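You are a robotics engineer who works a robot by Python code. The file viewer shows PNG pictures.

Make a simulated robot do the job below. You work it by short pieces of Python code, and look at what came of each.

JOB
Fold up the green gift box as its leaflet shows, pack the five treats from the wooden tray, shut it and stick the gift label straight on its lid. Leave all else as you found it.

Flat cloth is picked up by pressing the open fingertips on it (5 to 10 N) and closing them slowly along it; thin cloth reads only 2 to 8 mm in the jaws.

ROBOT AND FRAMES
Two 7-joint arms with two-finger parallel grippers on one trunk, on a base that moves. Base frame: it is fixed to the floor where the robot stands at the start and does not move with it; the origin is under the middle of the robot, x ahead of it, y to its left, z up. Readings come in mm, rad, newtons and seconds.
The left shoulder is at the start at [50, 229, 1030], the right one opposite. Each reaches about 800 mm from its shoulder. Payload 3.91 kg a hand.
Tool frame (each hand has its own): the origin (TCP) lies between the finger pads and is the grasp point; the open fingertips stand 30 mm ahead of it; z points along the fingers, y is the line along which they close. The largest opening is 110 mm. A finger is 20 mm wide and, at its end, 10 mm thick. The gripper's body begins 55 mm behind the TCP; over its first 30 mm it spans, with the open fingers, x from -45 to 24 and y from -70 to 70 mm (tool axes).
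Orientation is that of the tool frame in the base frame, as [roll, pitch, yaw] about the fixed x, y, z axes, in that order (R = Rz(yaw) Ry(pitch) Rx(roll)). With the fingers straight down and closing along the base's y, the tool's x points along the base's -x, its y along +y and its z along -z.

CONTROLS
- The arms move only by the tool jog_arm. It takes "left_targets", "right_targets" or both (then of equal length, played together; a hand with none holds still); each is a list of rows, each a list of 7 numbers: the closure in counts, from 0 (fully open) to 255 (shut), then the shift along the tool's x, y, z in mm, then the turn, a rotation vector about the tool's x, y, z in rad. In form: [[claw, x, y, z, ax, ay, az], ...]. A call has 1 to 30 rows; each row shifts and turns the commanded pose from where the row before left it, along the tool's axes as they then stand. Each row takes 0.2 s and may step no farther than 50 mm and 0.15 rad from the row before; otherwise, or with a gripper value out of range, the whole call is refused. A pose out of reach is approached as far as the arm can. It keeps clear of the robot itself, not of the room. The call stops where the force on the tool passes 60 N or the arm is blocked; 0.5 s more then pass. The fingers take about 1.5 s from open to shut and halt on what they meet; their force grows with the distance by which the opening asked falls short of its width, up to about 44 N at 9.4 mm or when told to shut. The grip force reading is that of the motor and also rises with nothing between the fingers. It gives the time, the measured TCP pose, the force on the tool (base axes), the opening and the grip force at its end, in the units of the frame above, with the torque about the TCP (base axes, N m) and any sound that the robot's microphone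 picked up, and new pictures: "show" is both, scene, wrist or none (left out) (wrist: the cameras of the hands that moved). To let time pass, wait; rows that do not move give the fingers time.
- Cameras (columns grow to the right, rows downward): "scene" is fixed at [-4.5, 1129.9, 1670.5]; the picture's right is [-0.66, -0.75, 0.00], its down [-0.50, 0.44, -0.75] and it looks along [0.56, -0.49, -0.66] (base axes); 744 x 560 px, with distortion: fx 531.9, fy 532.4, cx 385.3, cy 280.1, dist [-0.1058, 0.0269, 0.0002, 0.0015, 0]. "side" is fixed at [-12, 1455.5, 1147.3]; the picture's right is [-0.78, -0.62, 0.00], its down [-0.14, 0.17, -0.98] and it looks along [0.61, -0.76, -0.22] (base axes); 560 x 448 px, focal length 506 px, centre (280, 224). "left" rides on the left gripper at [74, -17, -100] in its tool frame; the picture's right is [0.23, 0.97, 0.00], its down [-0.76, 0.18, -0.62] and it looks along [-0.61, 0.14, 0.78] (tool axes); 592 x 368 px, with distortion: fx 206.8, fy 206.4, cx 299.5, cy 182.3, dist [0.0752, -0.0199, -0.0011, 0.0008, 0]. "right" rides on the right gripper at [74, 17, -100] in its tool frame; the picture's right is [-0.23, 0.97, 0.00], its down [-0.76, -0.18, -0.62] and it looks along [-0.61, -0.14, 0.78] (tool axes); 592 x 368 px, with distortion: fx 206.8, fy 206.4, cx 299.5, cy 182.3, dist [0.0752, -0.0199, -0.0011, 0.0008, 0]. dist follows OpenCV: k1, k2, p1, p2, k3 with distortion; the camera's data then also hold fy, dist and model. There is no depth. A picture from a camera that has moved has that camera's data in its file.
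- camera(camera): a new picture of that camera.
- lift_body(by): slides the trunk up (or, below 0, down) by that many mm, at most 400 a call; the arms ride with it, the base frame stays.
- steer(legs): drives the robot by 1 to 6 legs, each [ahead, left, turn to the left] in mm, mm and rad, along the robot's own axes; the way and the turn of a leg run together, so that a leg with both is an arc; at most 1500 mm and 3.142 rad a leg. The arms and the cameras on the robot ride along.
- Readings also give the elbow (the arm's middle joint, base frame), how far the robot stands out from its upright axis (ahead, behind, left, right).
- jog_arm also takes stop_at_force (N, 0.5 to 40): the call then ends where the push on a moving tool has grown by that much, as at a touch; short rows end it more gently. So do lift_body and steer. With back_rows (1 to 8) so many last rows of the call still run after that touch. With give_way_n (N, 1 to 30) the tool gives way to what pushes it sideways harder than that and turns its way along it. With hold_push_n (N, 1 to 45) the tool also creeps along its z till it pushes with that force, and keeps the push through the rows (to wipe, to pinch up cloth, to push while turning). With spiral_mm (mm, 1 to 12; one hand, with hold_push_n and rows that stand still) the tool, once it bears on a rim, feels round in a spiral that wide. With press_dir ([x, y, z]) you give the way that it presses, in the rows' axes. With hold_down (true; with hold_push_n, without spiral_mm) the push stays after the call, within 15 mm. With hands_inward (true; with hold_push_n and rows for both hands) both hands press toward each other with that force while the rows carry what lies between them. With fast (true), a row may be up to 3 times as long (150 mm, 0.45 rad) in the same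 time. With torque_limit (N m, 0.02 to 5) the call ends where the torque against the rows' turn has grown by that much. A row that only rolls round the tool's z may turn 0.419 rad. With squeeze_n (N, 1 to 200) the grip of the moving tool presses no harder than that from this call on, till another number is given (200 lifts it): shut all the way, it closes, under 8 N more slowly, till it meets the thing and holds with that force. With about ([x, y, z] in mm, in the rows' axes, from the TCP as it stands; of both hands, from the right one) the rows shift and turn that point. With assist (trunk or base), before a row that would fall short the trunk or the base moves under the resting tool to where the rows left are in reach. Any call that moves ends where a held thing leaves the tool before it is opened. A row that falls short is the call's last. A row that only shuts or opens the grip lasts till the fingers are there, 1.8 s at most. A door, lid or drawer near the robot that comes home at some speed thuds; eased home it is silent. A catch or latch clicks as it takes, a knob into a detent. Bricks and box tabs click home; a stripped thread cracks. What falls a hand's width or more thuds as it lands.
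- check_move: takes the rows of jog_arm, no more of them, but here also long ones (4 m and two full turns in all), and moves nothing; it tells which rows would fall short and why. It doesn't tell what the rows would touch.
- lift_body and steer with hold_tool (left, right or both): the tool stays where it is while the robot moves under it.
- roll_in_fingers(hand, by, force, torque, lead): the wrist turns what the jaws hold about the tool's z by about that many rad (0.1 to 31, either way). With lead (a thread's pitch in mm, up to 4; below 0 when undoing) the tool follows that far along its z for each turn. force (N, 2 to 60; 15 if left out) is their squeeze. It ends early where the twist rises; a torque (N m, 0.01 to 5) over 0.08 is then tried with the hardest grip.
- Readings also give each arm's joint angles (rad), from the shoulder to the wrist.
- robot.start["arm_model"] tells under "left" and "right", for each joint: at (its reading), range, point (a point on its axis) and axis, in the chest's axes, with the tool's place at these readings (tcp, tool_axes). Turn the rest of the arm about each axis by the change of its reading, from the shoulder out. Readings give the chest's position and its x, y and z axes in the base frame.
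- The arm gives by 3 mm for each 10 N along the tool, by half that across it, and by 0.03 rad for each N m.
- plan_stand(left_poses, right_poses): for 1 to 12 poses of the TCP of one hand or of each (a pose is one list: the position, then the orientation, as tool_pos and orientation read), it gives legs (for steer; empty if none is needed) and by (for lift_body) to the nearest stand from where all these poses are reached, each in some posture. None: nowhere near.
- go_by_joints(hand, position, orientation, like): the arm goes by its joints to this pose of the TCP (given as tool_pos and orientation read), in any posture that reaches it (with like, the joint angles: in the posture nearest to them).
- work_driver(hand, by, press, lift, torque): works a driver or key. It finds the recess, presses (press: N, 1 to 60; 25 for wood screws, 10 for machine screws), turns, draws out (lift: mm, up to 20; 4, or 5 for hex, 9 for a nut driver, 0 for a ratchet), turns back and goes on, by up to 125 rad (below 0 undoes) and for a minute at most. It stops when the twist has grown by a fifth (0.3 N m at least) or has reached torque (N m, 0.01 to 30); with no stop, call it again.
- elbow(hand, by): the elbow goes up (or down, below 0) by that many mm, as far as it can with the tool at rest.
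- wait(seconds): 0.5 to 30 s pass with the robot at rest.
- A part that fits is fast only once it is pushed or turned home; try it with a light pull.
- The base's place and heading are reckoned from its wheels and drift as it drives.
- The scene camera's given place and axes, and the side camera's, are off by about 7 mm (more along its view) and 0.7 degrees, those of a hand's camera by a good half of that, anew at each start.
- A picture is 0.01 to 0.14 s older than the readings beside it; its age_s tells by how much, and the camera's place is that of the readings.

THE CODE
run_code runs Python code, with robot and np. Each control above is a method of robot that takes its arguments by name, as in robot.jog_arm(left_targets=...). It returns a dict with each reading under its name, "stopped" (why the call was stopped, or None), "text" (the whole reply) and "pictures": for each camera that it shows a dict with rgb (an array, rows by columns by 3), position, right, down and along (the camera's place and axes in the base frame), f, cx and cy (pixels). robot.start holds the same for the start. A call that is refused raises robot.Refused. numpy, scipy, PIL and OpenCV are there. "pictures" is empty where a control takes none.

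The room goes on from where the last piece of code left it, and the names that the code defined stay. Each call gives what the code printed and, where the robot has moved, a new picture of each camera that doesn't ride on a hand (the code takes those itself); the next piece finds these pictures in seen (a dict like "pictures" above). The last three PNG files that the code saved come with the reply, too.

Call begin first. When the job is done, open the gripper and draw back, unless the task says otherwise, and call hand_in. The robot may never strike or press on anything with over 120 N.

Request:
begin()

```text
The code runs in /workdir/runs/start0.
t: 0.0
left_tool_pos: [261.3, 391.7, 1016.0]
left_orientation: [-3.139, 0.003, -3.139]
left_contact_force: [-0.7, 1.2, 0.0]
left_torque: [0.02, 0.01, 0.0]
left_width: 110.3
left_grasp_force: 0.0
left_joint angles: [0.677, 1.868, -0.155, 2.169, 2.086, -1.861, 0.552]
left_elbow: [12.0, 526.5, 1113.0]
right_tool_pos: [352.0, 15.3, 1070.7]
right_orientation: [3.142, -0.002, -3.14]
right_contact_force: [-0.2, 0.4, 0.3]
right_torque: [0.0, 0.01, -0.01]
right_width: 110.0
right_grasp_force: 0.1
right_joint angles: [1.962, 0.18, -1.257, 1.611, -1.147, 1.911, -1.574]
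right_elbow: [331.8, -265.5, 1156.0]
trunk travel left (down, up): [-250.0, 253.0]
robot x, y, heading: [-2.8, 0.2, -0.003]
stands out: [406.0, 295.0, 596.0, 326.0]
chest position: [0.0, 1.0, 1030.2]
chest axes: [[1.0, 0.0, 0.0], [0.0, 1.0, 0.0], [0.0, 0.0, 1.0]]
at 0 s; pictures: scene, side
```

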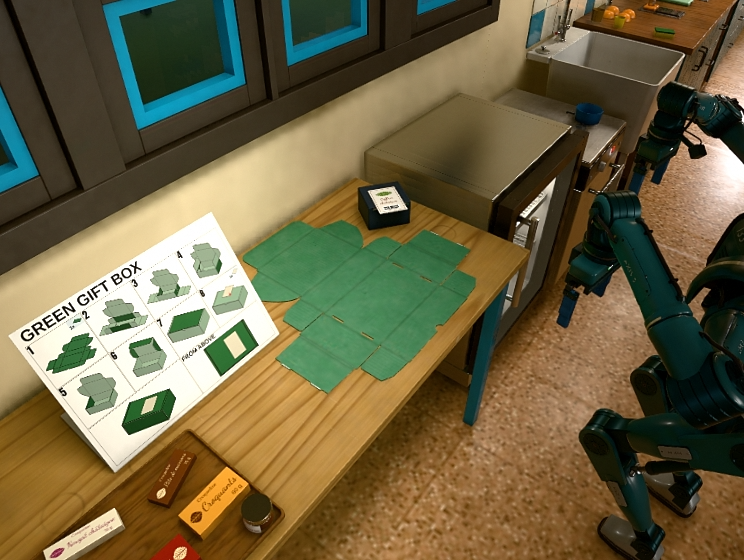

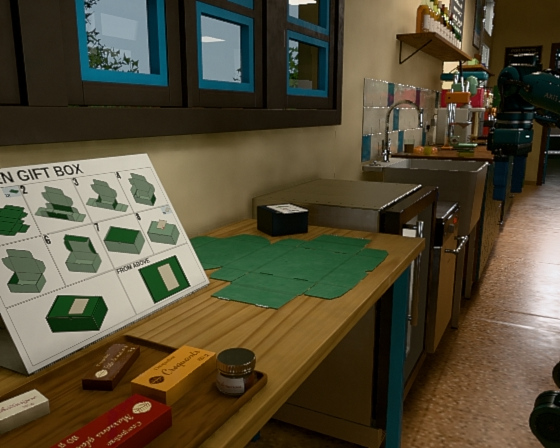

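```python
import cv2, json
from PIL import Image
s=robot.start
for k,v in s.items():
    if k not in('pictures','text'): print(k, v)
for c,p in s['pictures'].items():
    print(c,{k:v for k,v in p.items() if k!='rgb'})
im=s['pictures']['scene']['rgb']
Image.fromarray(im[200:480,0:290]).resize((1160,1120),Image.LANCZOS).save('a.png')
Image.fromarray(im[170:410,230:540]).resize((1240,960),Image.LANCZOS).save('b.png')
im=s['pictures']['side']['rgb']
Image.fromarray(im[140:380,0:230]).resize((1150,1200),Image.LANCZOS).save('c.png')
```

```text
stopped None
t 0.0
left_tool_pos [261.3, 391.7, 1016.0]
left_orientation [-3.139, 0.003, -3.139]
left_contact_force [-0.7, 1.2, 0.0]
left_torque [0.02, 0.01, 0.0]
left_width 110.3
left_grasp_force 0.0
left_joint angles [0.677, 1.868, -0.155, 2.169, 2.086, -1.861, 0.552]
left_elbow [12.0, 526.5, 1113.0]
right_tool_pos [352.0, 15.3, 1070.7]
right_orientation [3.142, -0.002, -3.14]
right_contact_force [-0.2, 0.4, 0.3]
right_torque [0.0, 0.01, -0.01]
right_width 110.0
right_grasp_force 0.1
right_joint angles [1.962, 0.18, -1.257, 1.611, -1.147, 1.911, -1.574]
right_elbow [331.8, -265.5, 1156.0]
trunk travel left (down, up) [-250.0, 253.0]
robot x, y, heading [-2.8, 0.2, -0.003]
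stands out [406.0, 295.0, 596.0, 326.0]
chest position [0.0, 1.0, 1030.2]
chest axes [[1.0, 0.0, 0.0], [0.0, 1.0, 0.0], [0.0, 0.0, 1.0]]
arm_model {'left': {'at': [0.67632, 1.8675, -0.15603, 2.16875, 2.08549, -1.86035, 0.55117], 'range': [[-1.15192, 2.96706], [-0.40143, 2.56563], [-2.56563, 2.56563], [0.03491, 2.51327], [-2.86234, 2.86234], [-2.00713, 2.00713], [-3.00197, 3.00197]], 'point': [[50.0, 164.6, 0.0], [50.0, 229.0, 0.0], [33.0, 317.9, 21.2], [10.5, 526.4, 80.7], [95.6, 494.6, 117.7], [262.2, 392.5, 176.2], [262.3, 392.4, 121.2]], 'axis': [[0.0, -1.0, 0.0], [0.7799, 0.0, 0.6259], [0.183, -0.9563, -0.228], [0.4701, 0.2888, -0.834], [-0.8167, 0.5008, -0.2869], [-0.5228, -0.8524, 0.0003], [-0.001, 0.001, 1.0]], 'slides': [False, False, False, False, False, False, False], 'tcp': [262.4, 392.3, -13.8], 'tool_axes': [[-1.0, -0.001, -0.001], [-0.001, 1.0, -0.001], [0.001, -0.001, -1.0]]}, 'right': {'at': [1.96158, 0.18047, -1.25716, 1.61076, -1.14581, 1.91166, -1.57429], 'range': [[-1.15192, 2.96706], [-0.40143, 2.56563], [-2.56563, 2.56563], [0.03491, 2.51327], [-2.86234, 2.86234], [-2.00713, 2.00713], [-3.00197, 3.00197]], 'point': [[50.0, -164.6, 0.0], [50.0, -229.0, 0.0], [134.6, -245.7, 34.9], [332.8, -265.9, 123.2], [351.4, -178.3, 163.1], [352.2, 13.9, 231.4], [352.2, 13.9, 176.4]], 'axis': [[0.0, -1.0, 0.0], [0.3809, 0.0, -0.9246], [0.9096, -0.1795, 0.3747], [-0.4136, -0.3035, 0.8584], [0.004, 0.9422, 0.335], [-1.0, 0.0042, 0.0], [0.0, 0.0007, -1.0]], 'slides': [False, False, False, False, False, False, False], 'tcp': [352.2, 14.0, 41.4], 'tool_axes': [[-1.0, 0.0007, 0.0], [0.0007, 1.0, 0.0007], [0.0, 0.0007, -1.0]]}}
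scene {'position': array([  -4.5, 1129.9, 1670.5]), 'right': array([-0.6598, -0.7514,  0.    ]), 'down': array([-0.4982,  0.4375, -0.7486]), 'along': array([ 0.5625, -0.494 , -0.663 ]), 'f': 531.9, 'cx': 385.3, 'cy': 280.1, 'fy': 532.4, 'dist': array([-0.1058,  0.0269,  0.0002,  0.0015,  0.    ]), 'model': 'radial', 'age_s': 0.08}
right {'position': array([ 277.8,   30.7, 1173.4]), 'right': array([2.283e-01, 9.736e-01, 1.000e-04]), 'down': array([ 0.761 , -0.1785,  0.6236]), 'along': array([ 0.6071, -0.1423, -0.7817]), 'f': 206.8, 'cx': 299.5, 'cy': 182.3, 'fy': 206.4, 'dist': array([ 0.0752, -0.0199, -0.0011,  0.0008,  0.    ]), 'model': 'radial', 'age_s': 0.029}
left {'position': array([ 188.5,  376.4, 1116.6]), 'right': array([-2.266e-01,  9.740e-01, -2.000e-04]), 'down': array([0.7611, 0.1772, 0.624 ]), 'along': array([ 0.6078,  0.1413, -0.7814]), 'f': 206.8, 'cx': 299.5, 'cy': 182.3, 'fy': 206.4, 'dist': array([ 0.0752, -0.0199, -0.0011,  0.0008,  0.    ]), 'model': 'radial', 'age_s': 0.021}
side {'position': array([ -12. , 1455.5, 1147.3]), 'right': array([-0.7816, -0.6238,  0.    ]), 'down': array([-0.136 ,  0.1704, -0.9759]), 'along': array([ 0.6088, -0.7628, -0.2181]), 'f': 506.5, 'cx': 280.0, 'cy': 224.0, 'age_s': 0.107}
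at 0 s; pictures: a.png, b.png, c.png
```

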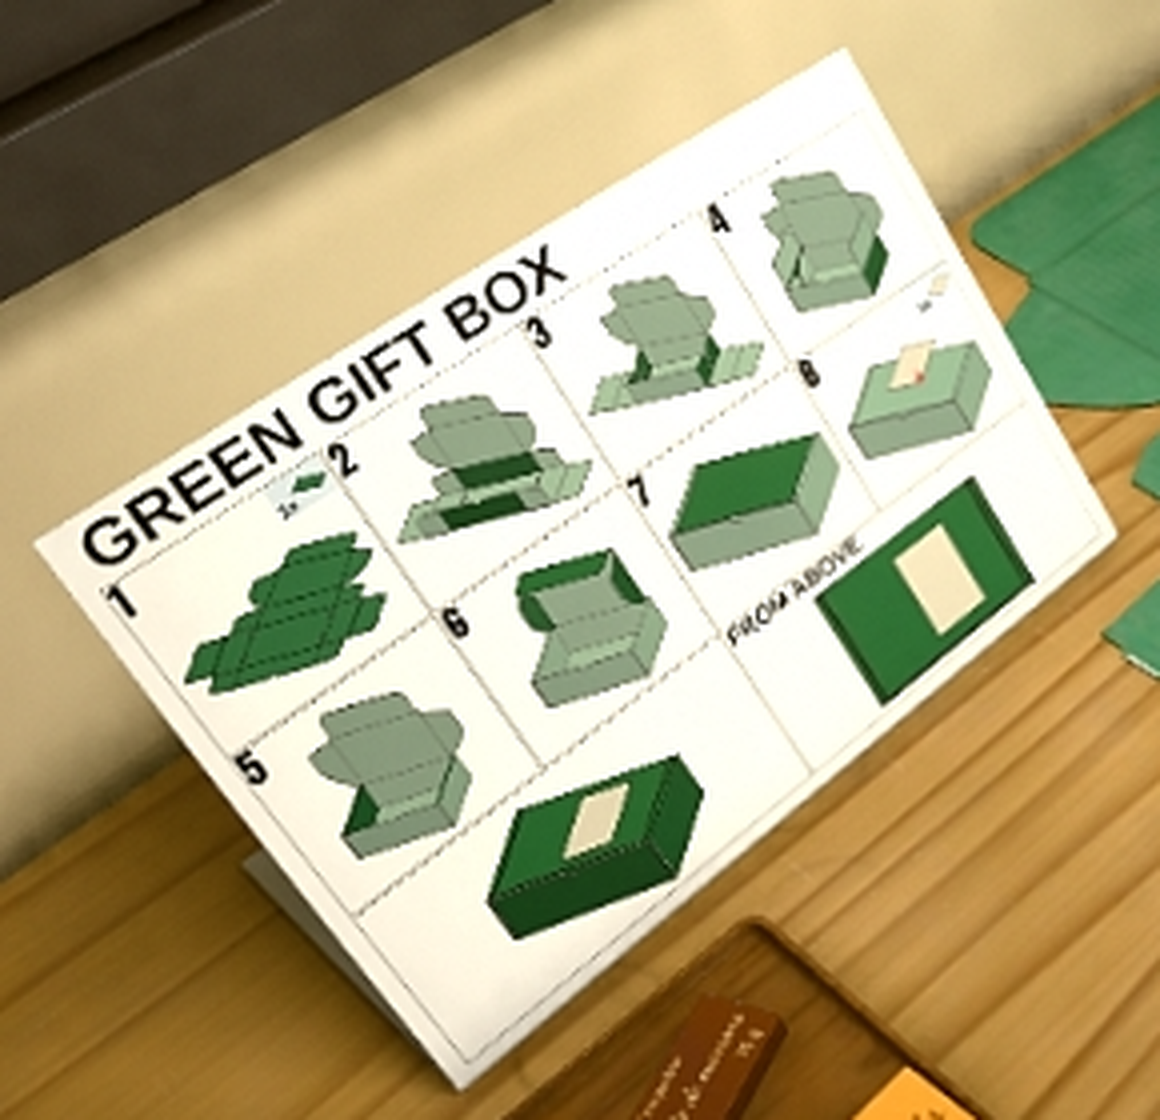

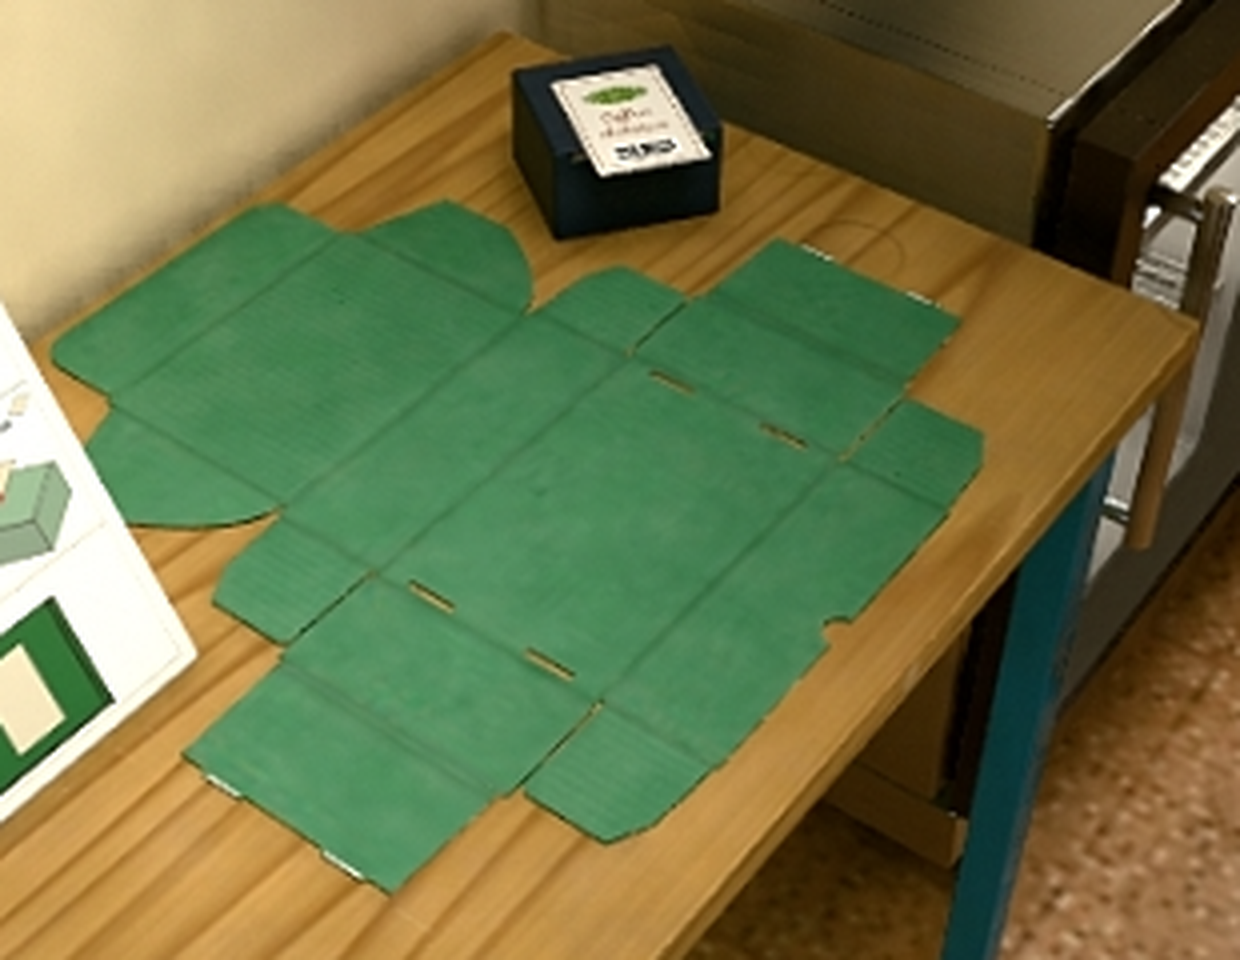

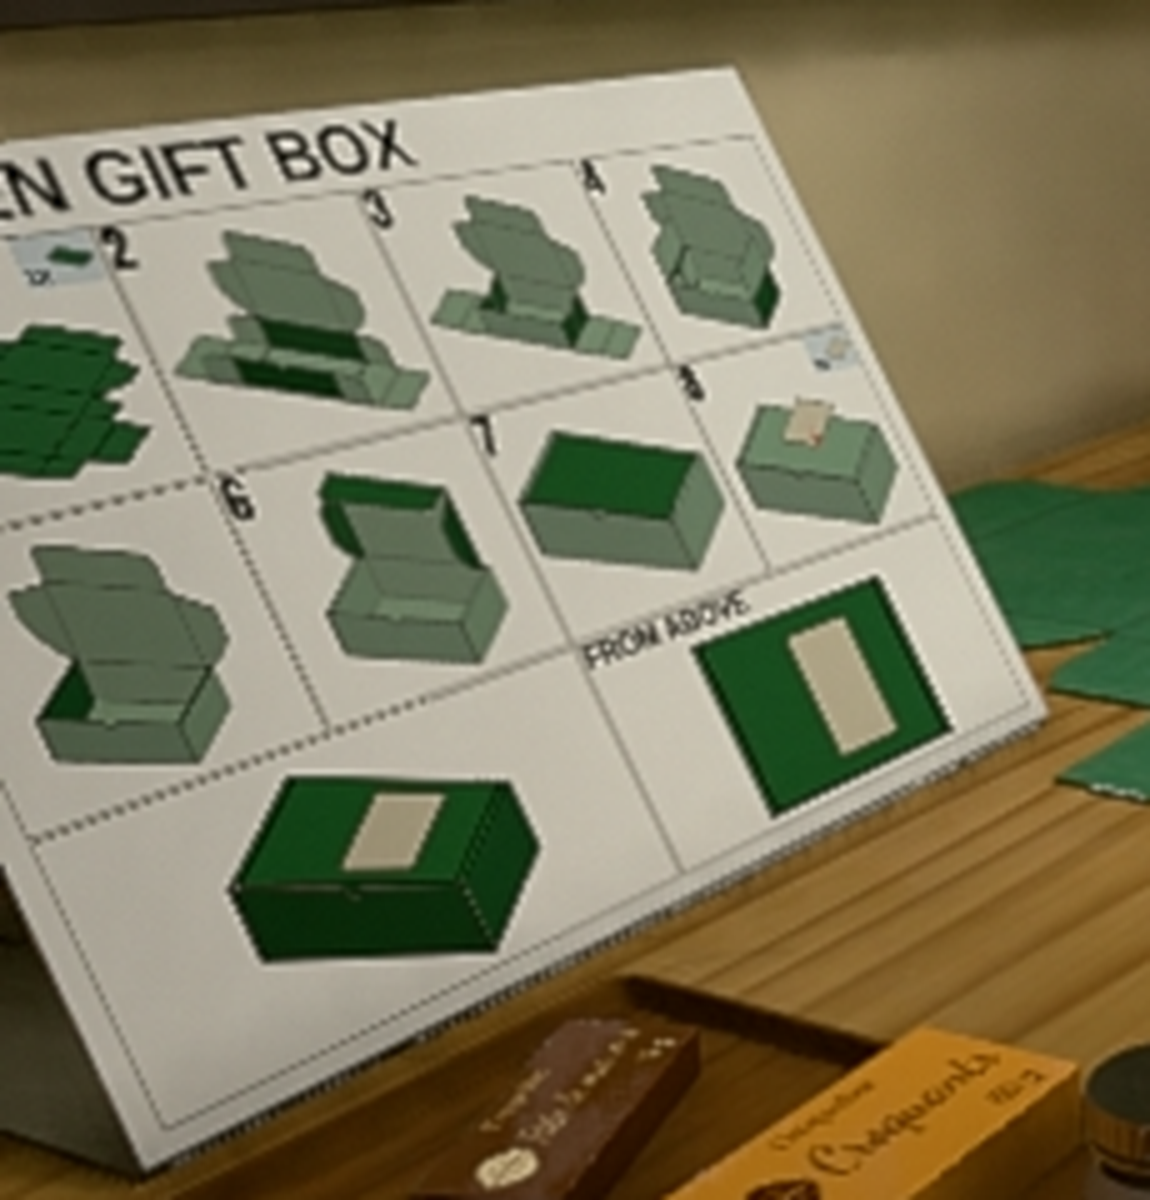

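```python
from scipy.spatial.transform import Rotation as Rot
np.set_printoptions(precision=1,suppress=True,linewidth=150)
def Kof(p):
    return np.array([[p['f'],0,p['cx']],[0,p.get('fy',p['f']),p['cy']],[0,0,1.]]), np.array(p.get('dist',np.zeros(5)),float)
def Rc(p): return np.array([p['right'],p['down'],p['along']],float).T
def ray(p,uv):
    K,d=Kof(p)
    n=cv2.undistortPointsIter(np.array(uv,float).reshape(-1,1,2),K,d,None,None,(3,50,1e-9)).reshape(-1,2)
    v=np.c_[n,np.ones(len(n))]@Rc(p).T
    return v/np.linalg.norm(v,axis=1,keepdims=True)
def proj(p,X):
    K,d=Kof(p)
    X=np.array(X,float).reshape(-1,3)
    c=(X-p['position'])@Rc(p)
    return cv2.projectPoints(c,np.zeros(3),np.zeros(3),K,d)[0].reshape(-1,2)
def onz(p,uv,z):
    v=ray(p,uv); o=np.array(p['position'])
    return o+v*((z-o[2])/v[:,2])[:,None]
def tri(*obs):
    A=np.zeros((3,3));b=np.zeros(3);L=[]
    for p,uv in obs:
        v=ray(p,uv)[0];o=np.array(p['position']);M=np.eye(3)-np.outer(v,v);A+=M;b+=M@o;L.append((M,o))
    X=np.linalg.solve(A,b)
    return X,[round(float(np.linalg.norm(M@(X-o))),1) for M,o in L]
P0=s['pictures']
im=P0['side']['rgb']
Image.fromarray(im[190:330,170:440]).resize((1350,700),Image.LANCZOS).save('c.png')
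Image.fromarray(np.vstack([P0['left']['rgb'],P0['right']['rgb']])).resize((888,1104),Image.LANCZOS).save('a.png')
```

```text
at 0 s; pictures: c.png, a.png
```

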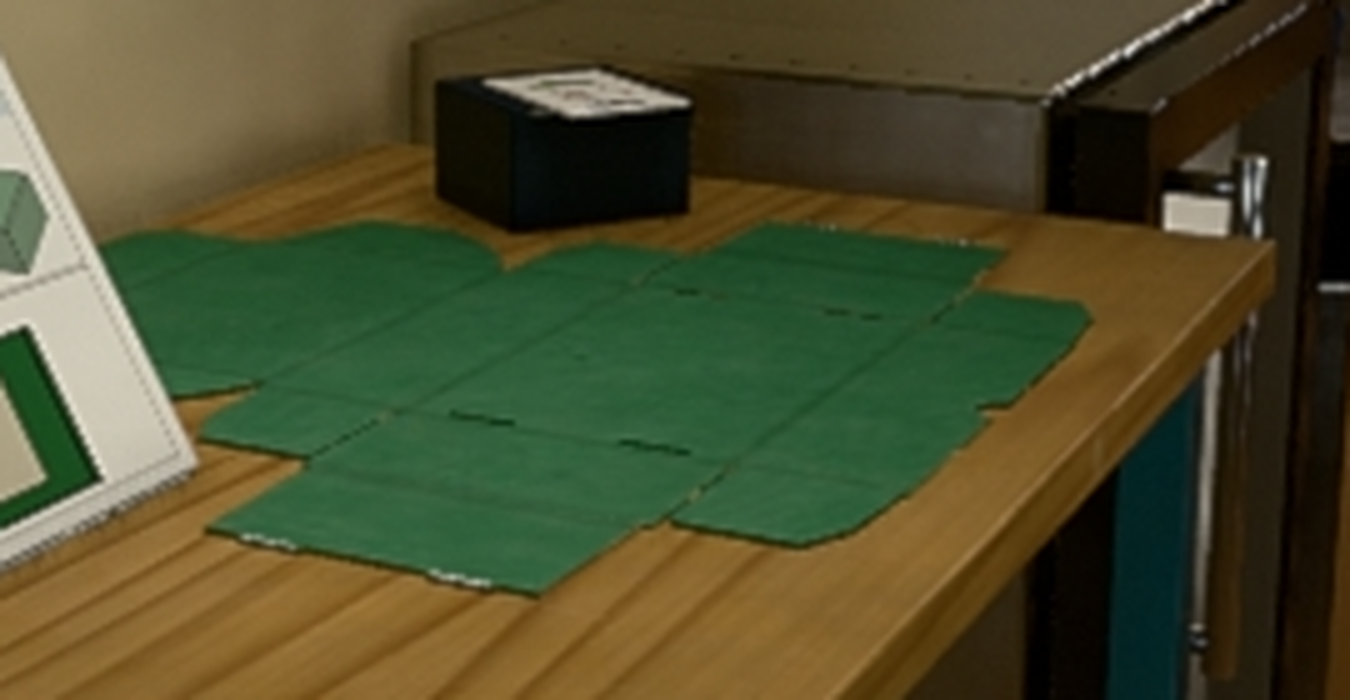

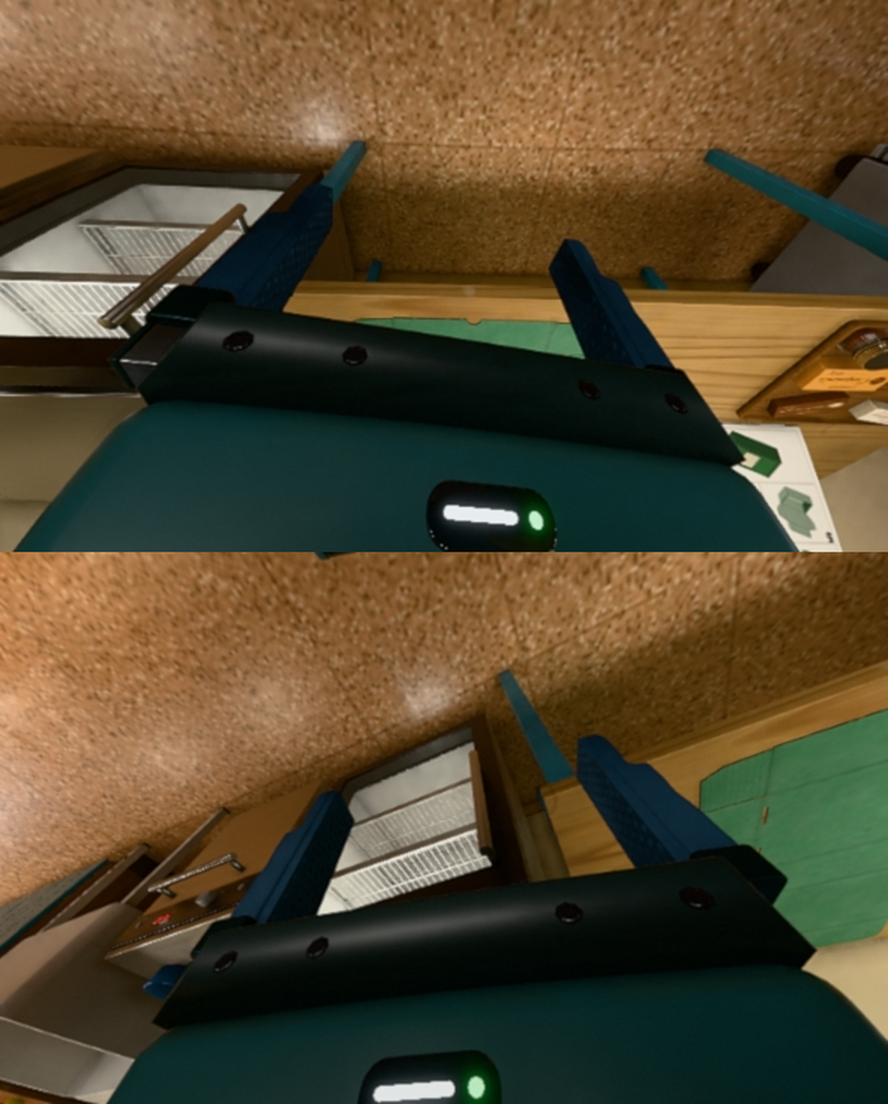

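```python
sc=P0['scene'];sd=P0['side']
def B(u,v): return (230+(u+.5)/4-.5,170+(v+.5)/4-.5)
def C(u,v): return (170+(u+.5)/5-.5,190+(v+.5)/5-.5)
pairs={'table FR':(B(1197,322),C(1272,243)),'table BR':(B(503,30),C(390,146)),'Lflap front':(B(390,892),C(537,595)),'Lflap back':(B(182,752),C(207,529)),
'Rflap back':(B(778,238),C(765,221)),'Rflap front':(B(961,317),C(1005,250)),'FL':(B(600,703),C(730,468)),'BL':(B(376,573),C(392,412)),'BR':(B(630,353),C(640,283)),'FR':(B(845,458),C(932,321)),
'stand':(B(556,238),C(512,230)),'standtopBL':(B(513,71),C(437,81)),'label':(B(600,177),C(570,118))}
for k,(a,b) in pairs.items(): print(k,tri((sc,a),(sd,b)))
```

```text
table FR (array([555.6, 112.6, 797.7]), [17.2, 17.2])
table BR (array([1137.5,  224.9,  799.9]), [23.1, 23.1])
Lflap front (array([542.3, 788.8, 800.6]), [12.8, 12.8])
Lflap back (array([686.4, 816.9, 801.1]), [14.0, 14.0])
Rflap back (array([802.7, 259.5, 801.6]), [16.5, 16.5])
Rflap front (array([661.6, 229.3, 800.2]), [16.5, 16.5])
FL (array([568.6, 627.8, 799.4]), [12.8, 12.8])
BL (array([729.7, 659.4, 799.3]), [12.3, 12.3])
BR (array([775. , 419.4, 802.6]), [16.7, 16.7])
FR (array([614.4, 388.7, 802.6]), [15.5, 15.5])
stand (array([899.4, 376.1, 804.5]), [17.4, 17.4])
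standtopBL (array([995.2, 332.1, 874.6]), [18.5, 18.5])
label (array([859.6, 371.4, 873.7]), [16.3, 16.3])
at 0 s; pictures: none, as the robot has not moved
```

```python
LAST=dict(s)
def RPY(o): return Rot.from_euler('xyz',o).as_matrix()
def pose(h): return np.array(LAST[h+'_tool_pos'],float),RPY(LAST[h+'_orientation'])
def upd(r):
    global LAST
    for k,v in r.items(): LAST[k]=v
    return r
def crop(p,box=None,k=2,name='a.png',rot=False):
    im=p['rgb'] if isinstance(p,dict) else p
    if box is not None: im=im[box[1]:box[3],box[0]:box[2]]
    I=Image.fromarray(np.ascontiguousarray(im)).resize((int(im.shape[1]*k),int(im.shape[0]*k)),Image.LANCZOS)
    if rot: I=I.rotate(180)
    I.save(name)
r=upd(robot.lift_body(by=60)); print(r['text'])
```

```text
t: 1.3
left_tool_pos: [261.9, 392.7, 1076.3]
left_orientation: [-3.139, 0.003, -3.141]
left_contact_force: [-0.6, 0.7, -0.4]
left_torque: [0.0, 0.03, 0.01]
left_width: 110.3
left_grasp_force: 0.1
left_joint angles: [0.682, 1.868, -0.162, 2.171, 2.084, -1.861, 0.552]
left_elbow: [9.9, 525.6, 1172.6]
right_tool_pos: [352.1, 14.0, 1130.7]
right_orientation: [3.142, -0.002, 3.141]
right_contact_force: [1.0, 0.2, -0.7]
right_torque: [-0.01, -0.01, -0.03]
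right_width: 110.0
right_grasp_force: 0.0
right_joint angles: [1.957, 0.18, -1.255, 1.613, -1.15, 1.913, -1.573]
right_elbow: [331.4, -264.3, 1211.3]
trunk travel left (down, up): [-310.0, 193.0]
robot x, y, heading: [-2.8, 0.2, -0.003]
stands out: [407.0, 295.0, 597.0, 326.0]
chest position: [1.1, 0.3, 1090.3]
chest axes: [[1.0, 0.0, -0.0001], [0.0, 1.0, -0.0001], [0.0001, 0.0001, 1.0]]
at 1 s; pictures: scene, side
```

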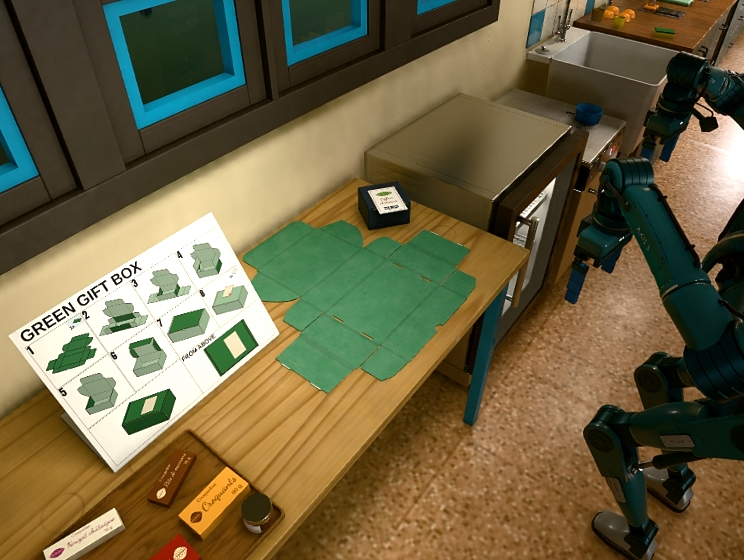

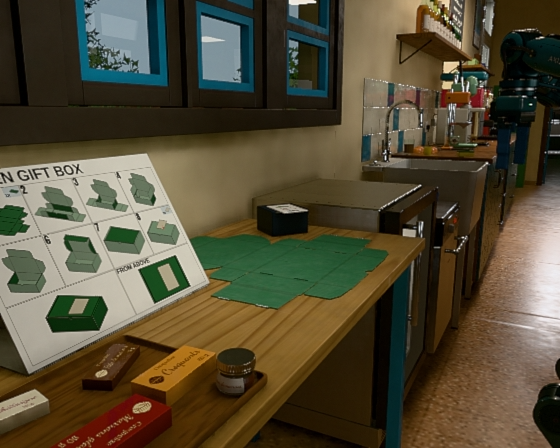

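```python
r=upd(robot.steer(legs=[[0,392,0],[0,0,0.196],[170,0,0]])); print(r['text'])
```

```text
t: 7.3
left_tool_pos: [357.5, 857.9, 1076.0]
left_orientation: [3.141, -0.002, -2.959]
left_contact_force: [0.2, 0.1, 0.0]
left_torque: [0.0, 0.02, -0.03]
left_width: 110.3
left_grasp_force: 0.0
left_joint angles: [0.681, 1.868, -0.162, 2.169, 2.084, -1.859, 0.552]
left_elbow: [84.8, 946.5, 1171.0]
right_tool_pos: [513.6, 502.9, 1131.2]
right_orientation: [-3.14, 0.001, -2.961]
right_contact_force: [-0.7, 0.1, -0.1]
right_torque: [-0.03, 0.0, 0.01]
right_width: 110.0
right_grasp_force: 0.0
right_joint angles: [1.958, 0.18, -1.255, 1.613, -1.148, 1.913, -1.573]
right_elbow: [545.7, 219.8, 1213.7]
trunk travel left (down, up): [-311.0, 192.0]
robot x, y, heading: [169.7, 425.2, 0.181]
stands out: [407.0, 295.0, 597.0, 326.0]
chest position: [170.7, 424.6, 1089.7]
chest axes: [[0.9835, 0.1809, -0.0002], [-0.1809, 0.9835, 0.0], [0.0002, 0.0, 1.0]]
at 7 s; pictures: scene, side
```

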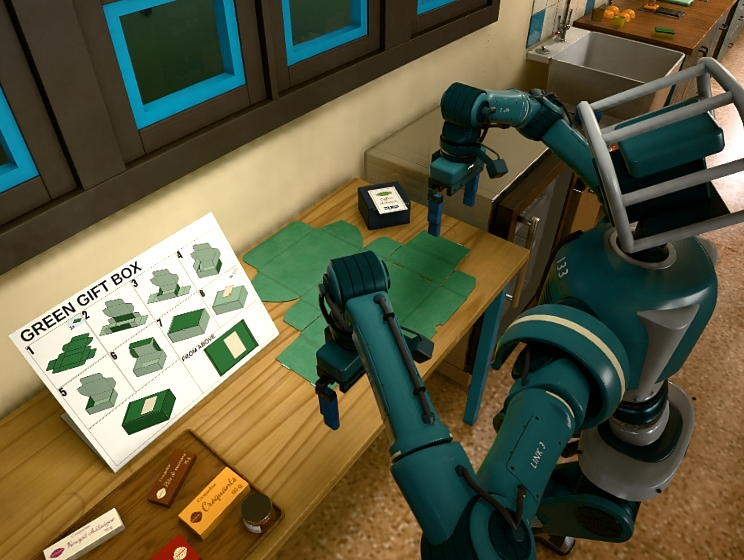

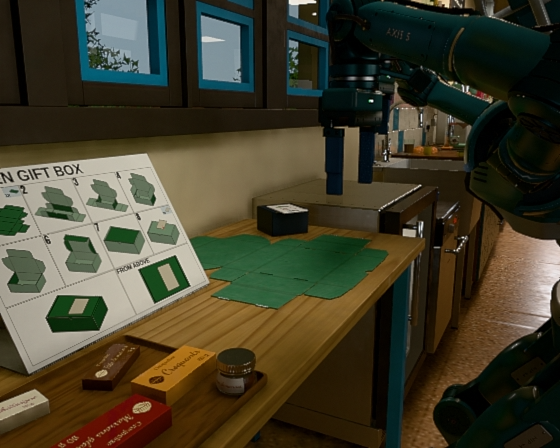

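```python
TH=0.193; O=np.array([672.,524.,0.])
def Rz(a): return Rot.from_rotvec([0,0,a]).as_matrix()
def Ry(a): return Rot.from_rotvec([0,a,0]).as_matrix()
def Rx(a): return Rot.from_rotvec([a,0,0]).as_matrix()
D=np.deg2rad
def w2b(p): return np.array(p,float)@Rz(TH).T+O
def b2w(p): return (np.array(p,float)-O)@Rz(TH)
DOWN=np.diag([-1.,1,-1])
def wpose(h):
    p,R=pose(h); return b2w(p),Rz(-TH)@R
def ZX(z,x):
    z=np.array(z,float);z/=np.linalg.norm(z);x=np.array(x,float);x-=z*(x@z);x/=np.linalg.norm(x)
    return np.array([x,np.cross(z,x),z]).T
CLAW={'left':0,'right':0}
CMD={h:wpose(h) for h in CLAW}
def sync(h=None):
    for k in ([h] if h else CLAW): CMD[k]=wpose(k)
def nsteps(a,b,step,rstep):
    return max(1,int(np.ceil(max(np.linalg.norm(b[0]-a[0])/step,np.linalg.norm(Rot.from_matrix(a[1].T@b[1]).as_rotvec())/rstep))))
def interp(a,b,n):
    rv=Rot.from_matrix(a[1].T@b[1]).as_rotvec()
    return [(a[0]+(b[0]-a[0])*i/n,a[1]@Rot.from_rotvec(rv*i/n).as_matrix()) for i in range(1,n+1)]
def torows(a,L,claw):
    rows=[]
    for b in L:
        rows.append([claw]+[float(v) for v in a[1].T@(b[0]-a[0])]+[float(v) for v in Rot.from_matrix(a[1].T@b[1]).as_rotvec()]);a=b
    return rows
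def fill(a,wps):
    out=[]
    for w in wps:
        if isinstance(w,tuple): p,R=w
        else: p,R=w,None
        b=(np.array(a[0] if p is None else p,float),a[1] if R is None else R); out.append(b);a=b
    return out
def st(hs=('left','right')):
    for h in hs:
        p,R=wpose(h);F=np.array(LAST[h+'_contact_force'])@Rz(TH)
        e=Rot.from_matrix(CMD[h][1].T@R).magnitude()
        print(f"{h[0]} p={p} err={p-CMD[h][0]} {np.rad2deg(e):.1f}deg z={np.round(R[:,2],2).tolist()} F={F} w={LAST[h+'_width']} g={LAST[h+'_grasp_force']} elb={b2w(LAST[h+'_elbow'])}")
STD={'stopped','t','text','pictures','trunk travel left (down, up)','robot x, y, heading','stands out','chest position','chest axes'}
def extra(r):
    for l in r['text'].split('\n'):
        k=l.split(':')[0]
        if k in STD and k!='stopped': continue
        if any(k==h+'_'+n for h in CLAW for n in('tool_pos','orientation','contact_force','torque','width','grasp_force','joint angles','elbow')): continue
        print('  >>',l)
def go(L=None,R=None,cl=None,cr=None,step=40,rstep=0.14,quiet=False,**kw):
    hs={h:w for h,w in(('left',L),('right',R)) if w is not None}
    if cl is not None: CLAW['left']=cl
    if cr is not None: CLAW['right']=cr
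    W={h:fill(CMD[h],w) for h,w in hs.items()}
    n=max(len(w) for w in W.values())
    for h in W: W[h]+= [W[h][-1]]*(n-len(W[h]))
    path={h:[] for h in W};cur={h:CMD[h] for h in W}
    for i in range(n):
        m=max(nsteps(cur[h],W[h][i],step,rstep) for h in W)
        for h in W: path[h]+=interp(cur[h],W[h][i],m);cur[h]=W[h][i]
    N=len(next(iter(path.values())))
    for i in range(0,N,30):
        a={h+'_targets':torows(CMD[h],path[h][i:i+30],CLAW[h]) for h in W}
        r=upd(robot.jog_arm(**a,**kw)); extra(r)
        for h in W: CMD[h]=path[h][i:i+30][-1]
        if r['stopped']:
            for h in W: sync(h)
            break
    if not quiet: st(list(W))
    return r
def chk(h,wps,step=40):
    a=CMD[h];Ls=fill(a,wps)
    r=robot.check_move(**{h+'_targets':torows(a,Ls,CLAW[h])}); print(h,r['text']); return r
def cam(c):
    r=robot.camera(camera=c); return r['pictures'][c]
def both(name='a.png',k=1.6,rot=True):
    global PL,PR
    PL=cam('left');PR=cam('right')
    f=(lambda a:a[::-1,::-1]) if rot else (lambda a:a)
    crop(np.vstack([f(PL['rgb']),f(PR['rgb'])]),None,k,name)
st()
print(b2w(LAST['chest position']))
chk('left',[([-150,150,1080],DOWN)])
chk('right',[([-150,-100,1080],DOWN)])
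both()
```

```text
l p=[-244.6  388.  1076. ] err=[0. 0. 0.] 0.0deg z=[-0.0, 0.0, -1.0] F=[0.2 0.1 0. ] w=110.3 g=0.0 elb=[-495.3  527.3 1171. ]
r p=[-159.5    9.7 1131.2] err=[0. 0. 0.] 0.0deg z=[0.0, -0.0, -1.0] F=[-0.7  0.2 -0.1] w=110.0 g=0.0 elb=[-182.3 -274.3 1213.7]
[-511.1   -1.4 1089.7]
left every row is in reach
right every row is in reach
at 7 s; pictures: scene, side, a.png
```

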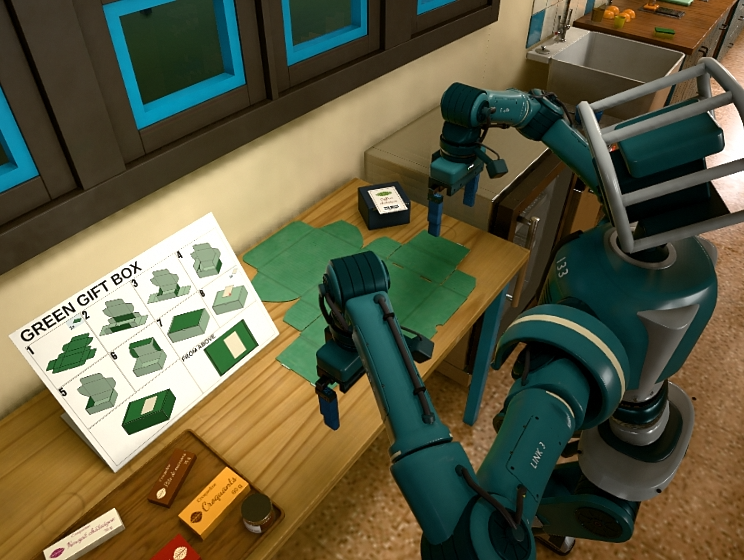

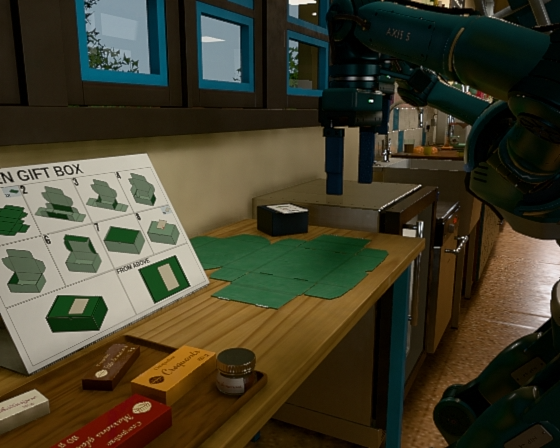

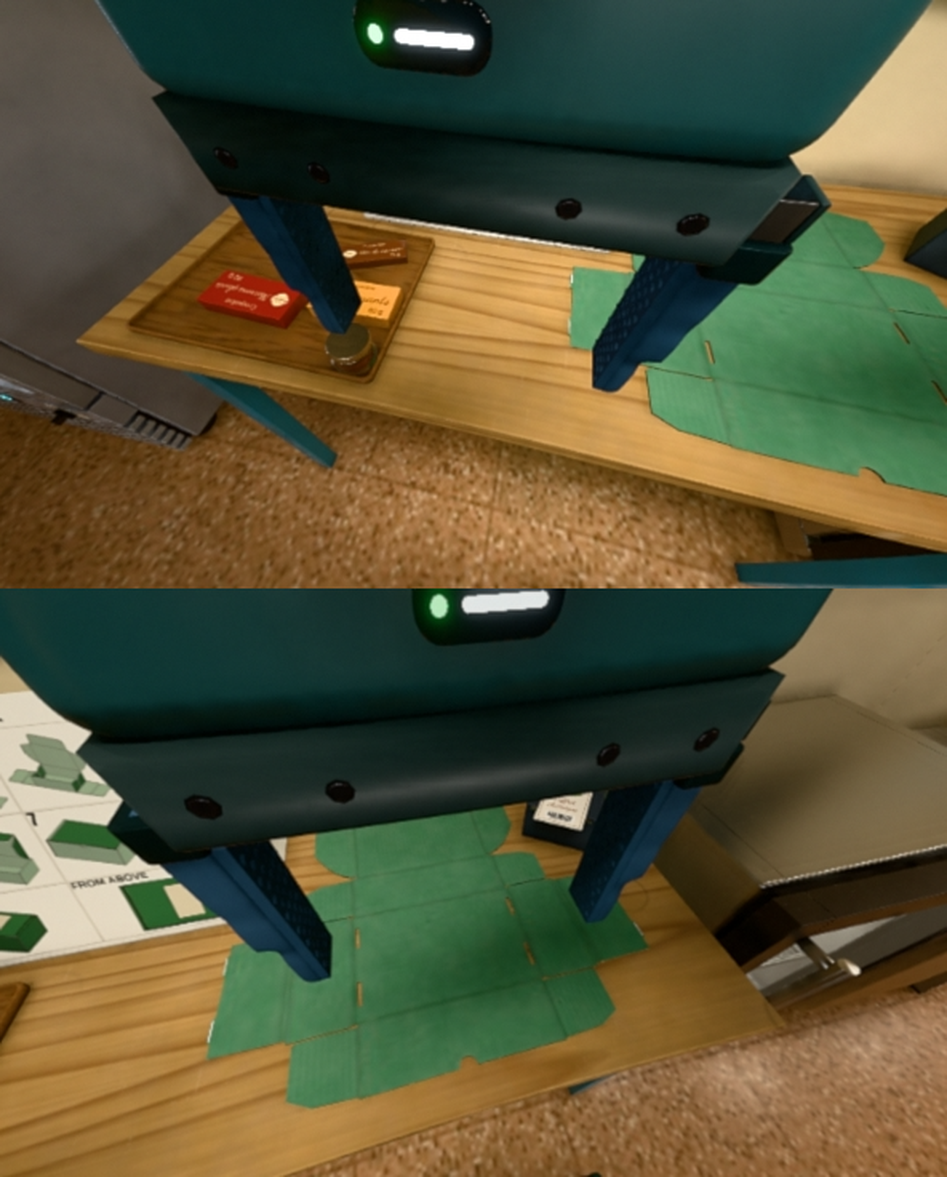

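```python
print(b2w(onz(sc,[(115,472),(279,334)],800)))
print(b2w(tri((sc,(212,212)),(sd,(147,153)))[0]))
VIEWS=[PL,PR]
def pitch(a): return Ry(-D(a))@DOWN   # fingers lean forward (+x) by a degrees
go(L=[([-80,470,1060],pitch(35))])
PL=cam('left');crop(PL,None,2.2,'a.png',True)
```

```text
[[120.8 658.8 800. ]
 [129.7 234.  800. ]]
[ 258.6  232.5 1066.8]
  >> left joints allow a turn about the tool's z of: [3.316, -3.316]
l p=[ -82.5  469.8 1060.2] err=[-2.5 -0.2  0.2] 0.2deg z=[0.57, 0.0, -0.82] F=[-0.4  0.1 -0.7] w=110.3 g=0.1 elb=[-475.1  535.6 1137.1]
at 9 s; pictures: scene, side, a.png
```

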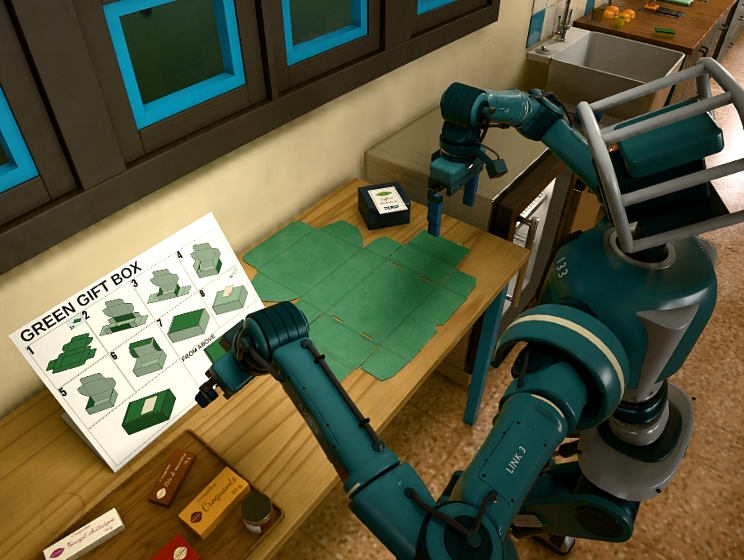

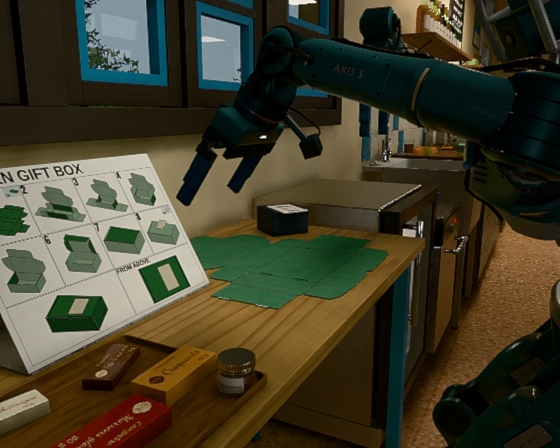

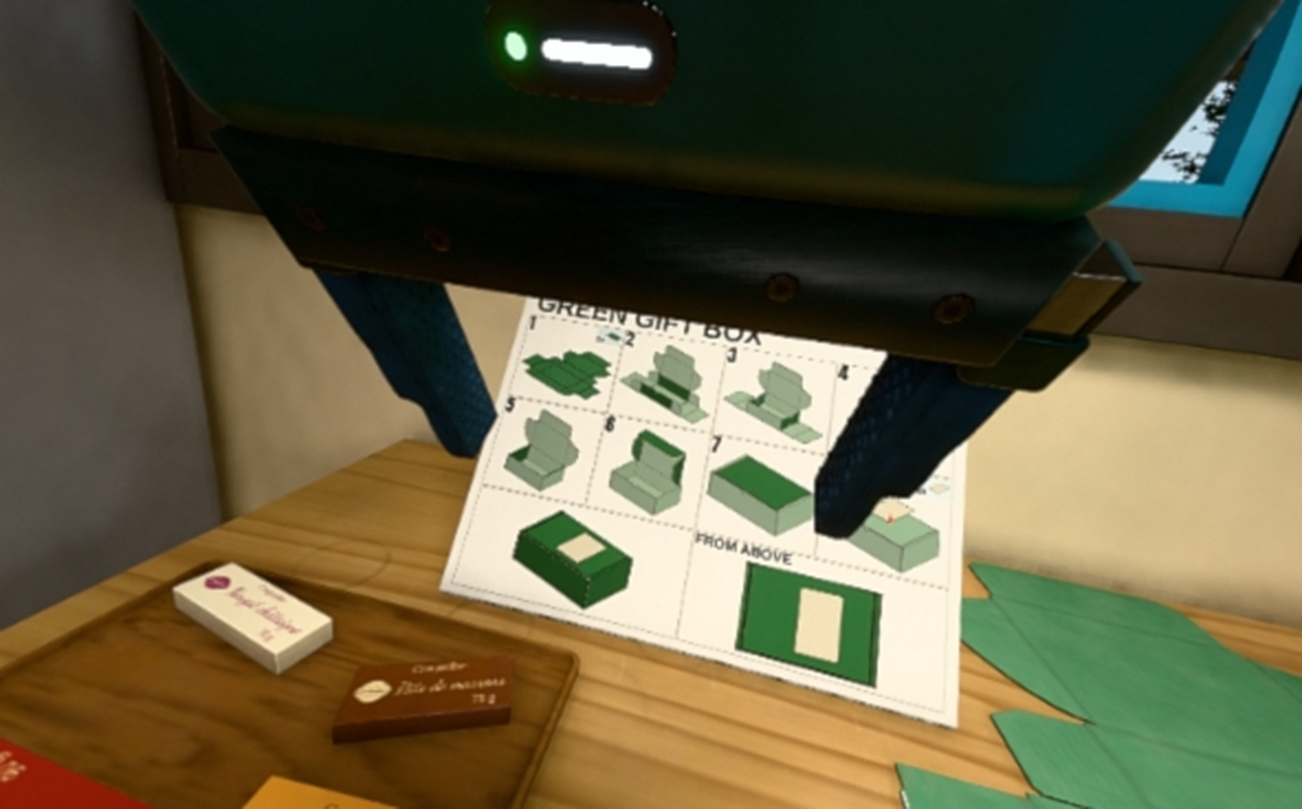

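```python
VIEWS.append(PL)
def rect(p,corn,size):
    # corn: pixel corners TL,TR,BR,BL
    K,d=Kof(p);n=cv2.undistortPoints(np.array(corn,float).reshape(-1,1,2),K,d).reshape(-1,2)
    H=cv2.getPerspectiveTransform(np.float32([[0,0],[size[0],0],size,[0,size[1]]]),np.float32(n))
    u,v=np.meshgrid(np.arange(size[0]),np.arange(size[1]));q=np.stack([u,v,np.ones_like(u)],-1).reshape(-1,3)@H.T;q/=q[:,2:]
    uv=cv2.projectPoints(q,np.zeros(3),np.zeros(3),K,d)[0].reshape(size[1],size[0],2).astype(np.float32)
    return cv2.remap(p['rgb'],uv[...,0],uv[...,1],cv2.INTER_LANCZOS4)
Image.fromarray(rect(sc,[(8,335.5),(211.5,211),(279,334),(114.5,472)],(1400,990))).save('b.png')
go(L=[([20,400,990],pitch(50))])
PL=cam('left');crop(PL,(120,0,480,230),3.6,'a.png',True);VIEWS.append(PL)
```

```text
>> left joints allow a turn about the tool's z of: [3.665, -4.189]
l p=[ 20.2 401.3 990.6] err=[0.2 1.3 0.6] 0.3deg z=[0.77, -0.0, -0.64] F=[ 1.2 -0.  -0.4] w=110.3 g=0.0 elb=[-390.   522.3 1034.7]
at 10 s; pictures: scene, side, b.png, a.png
```

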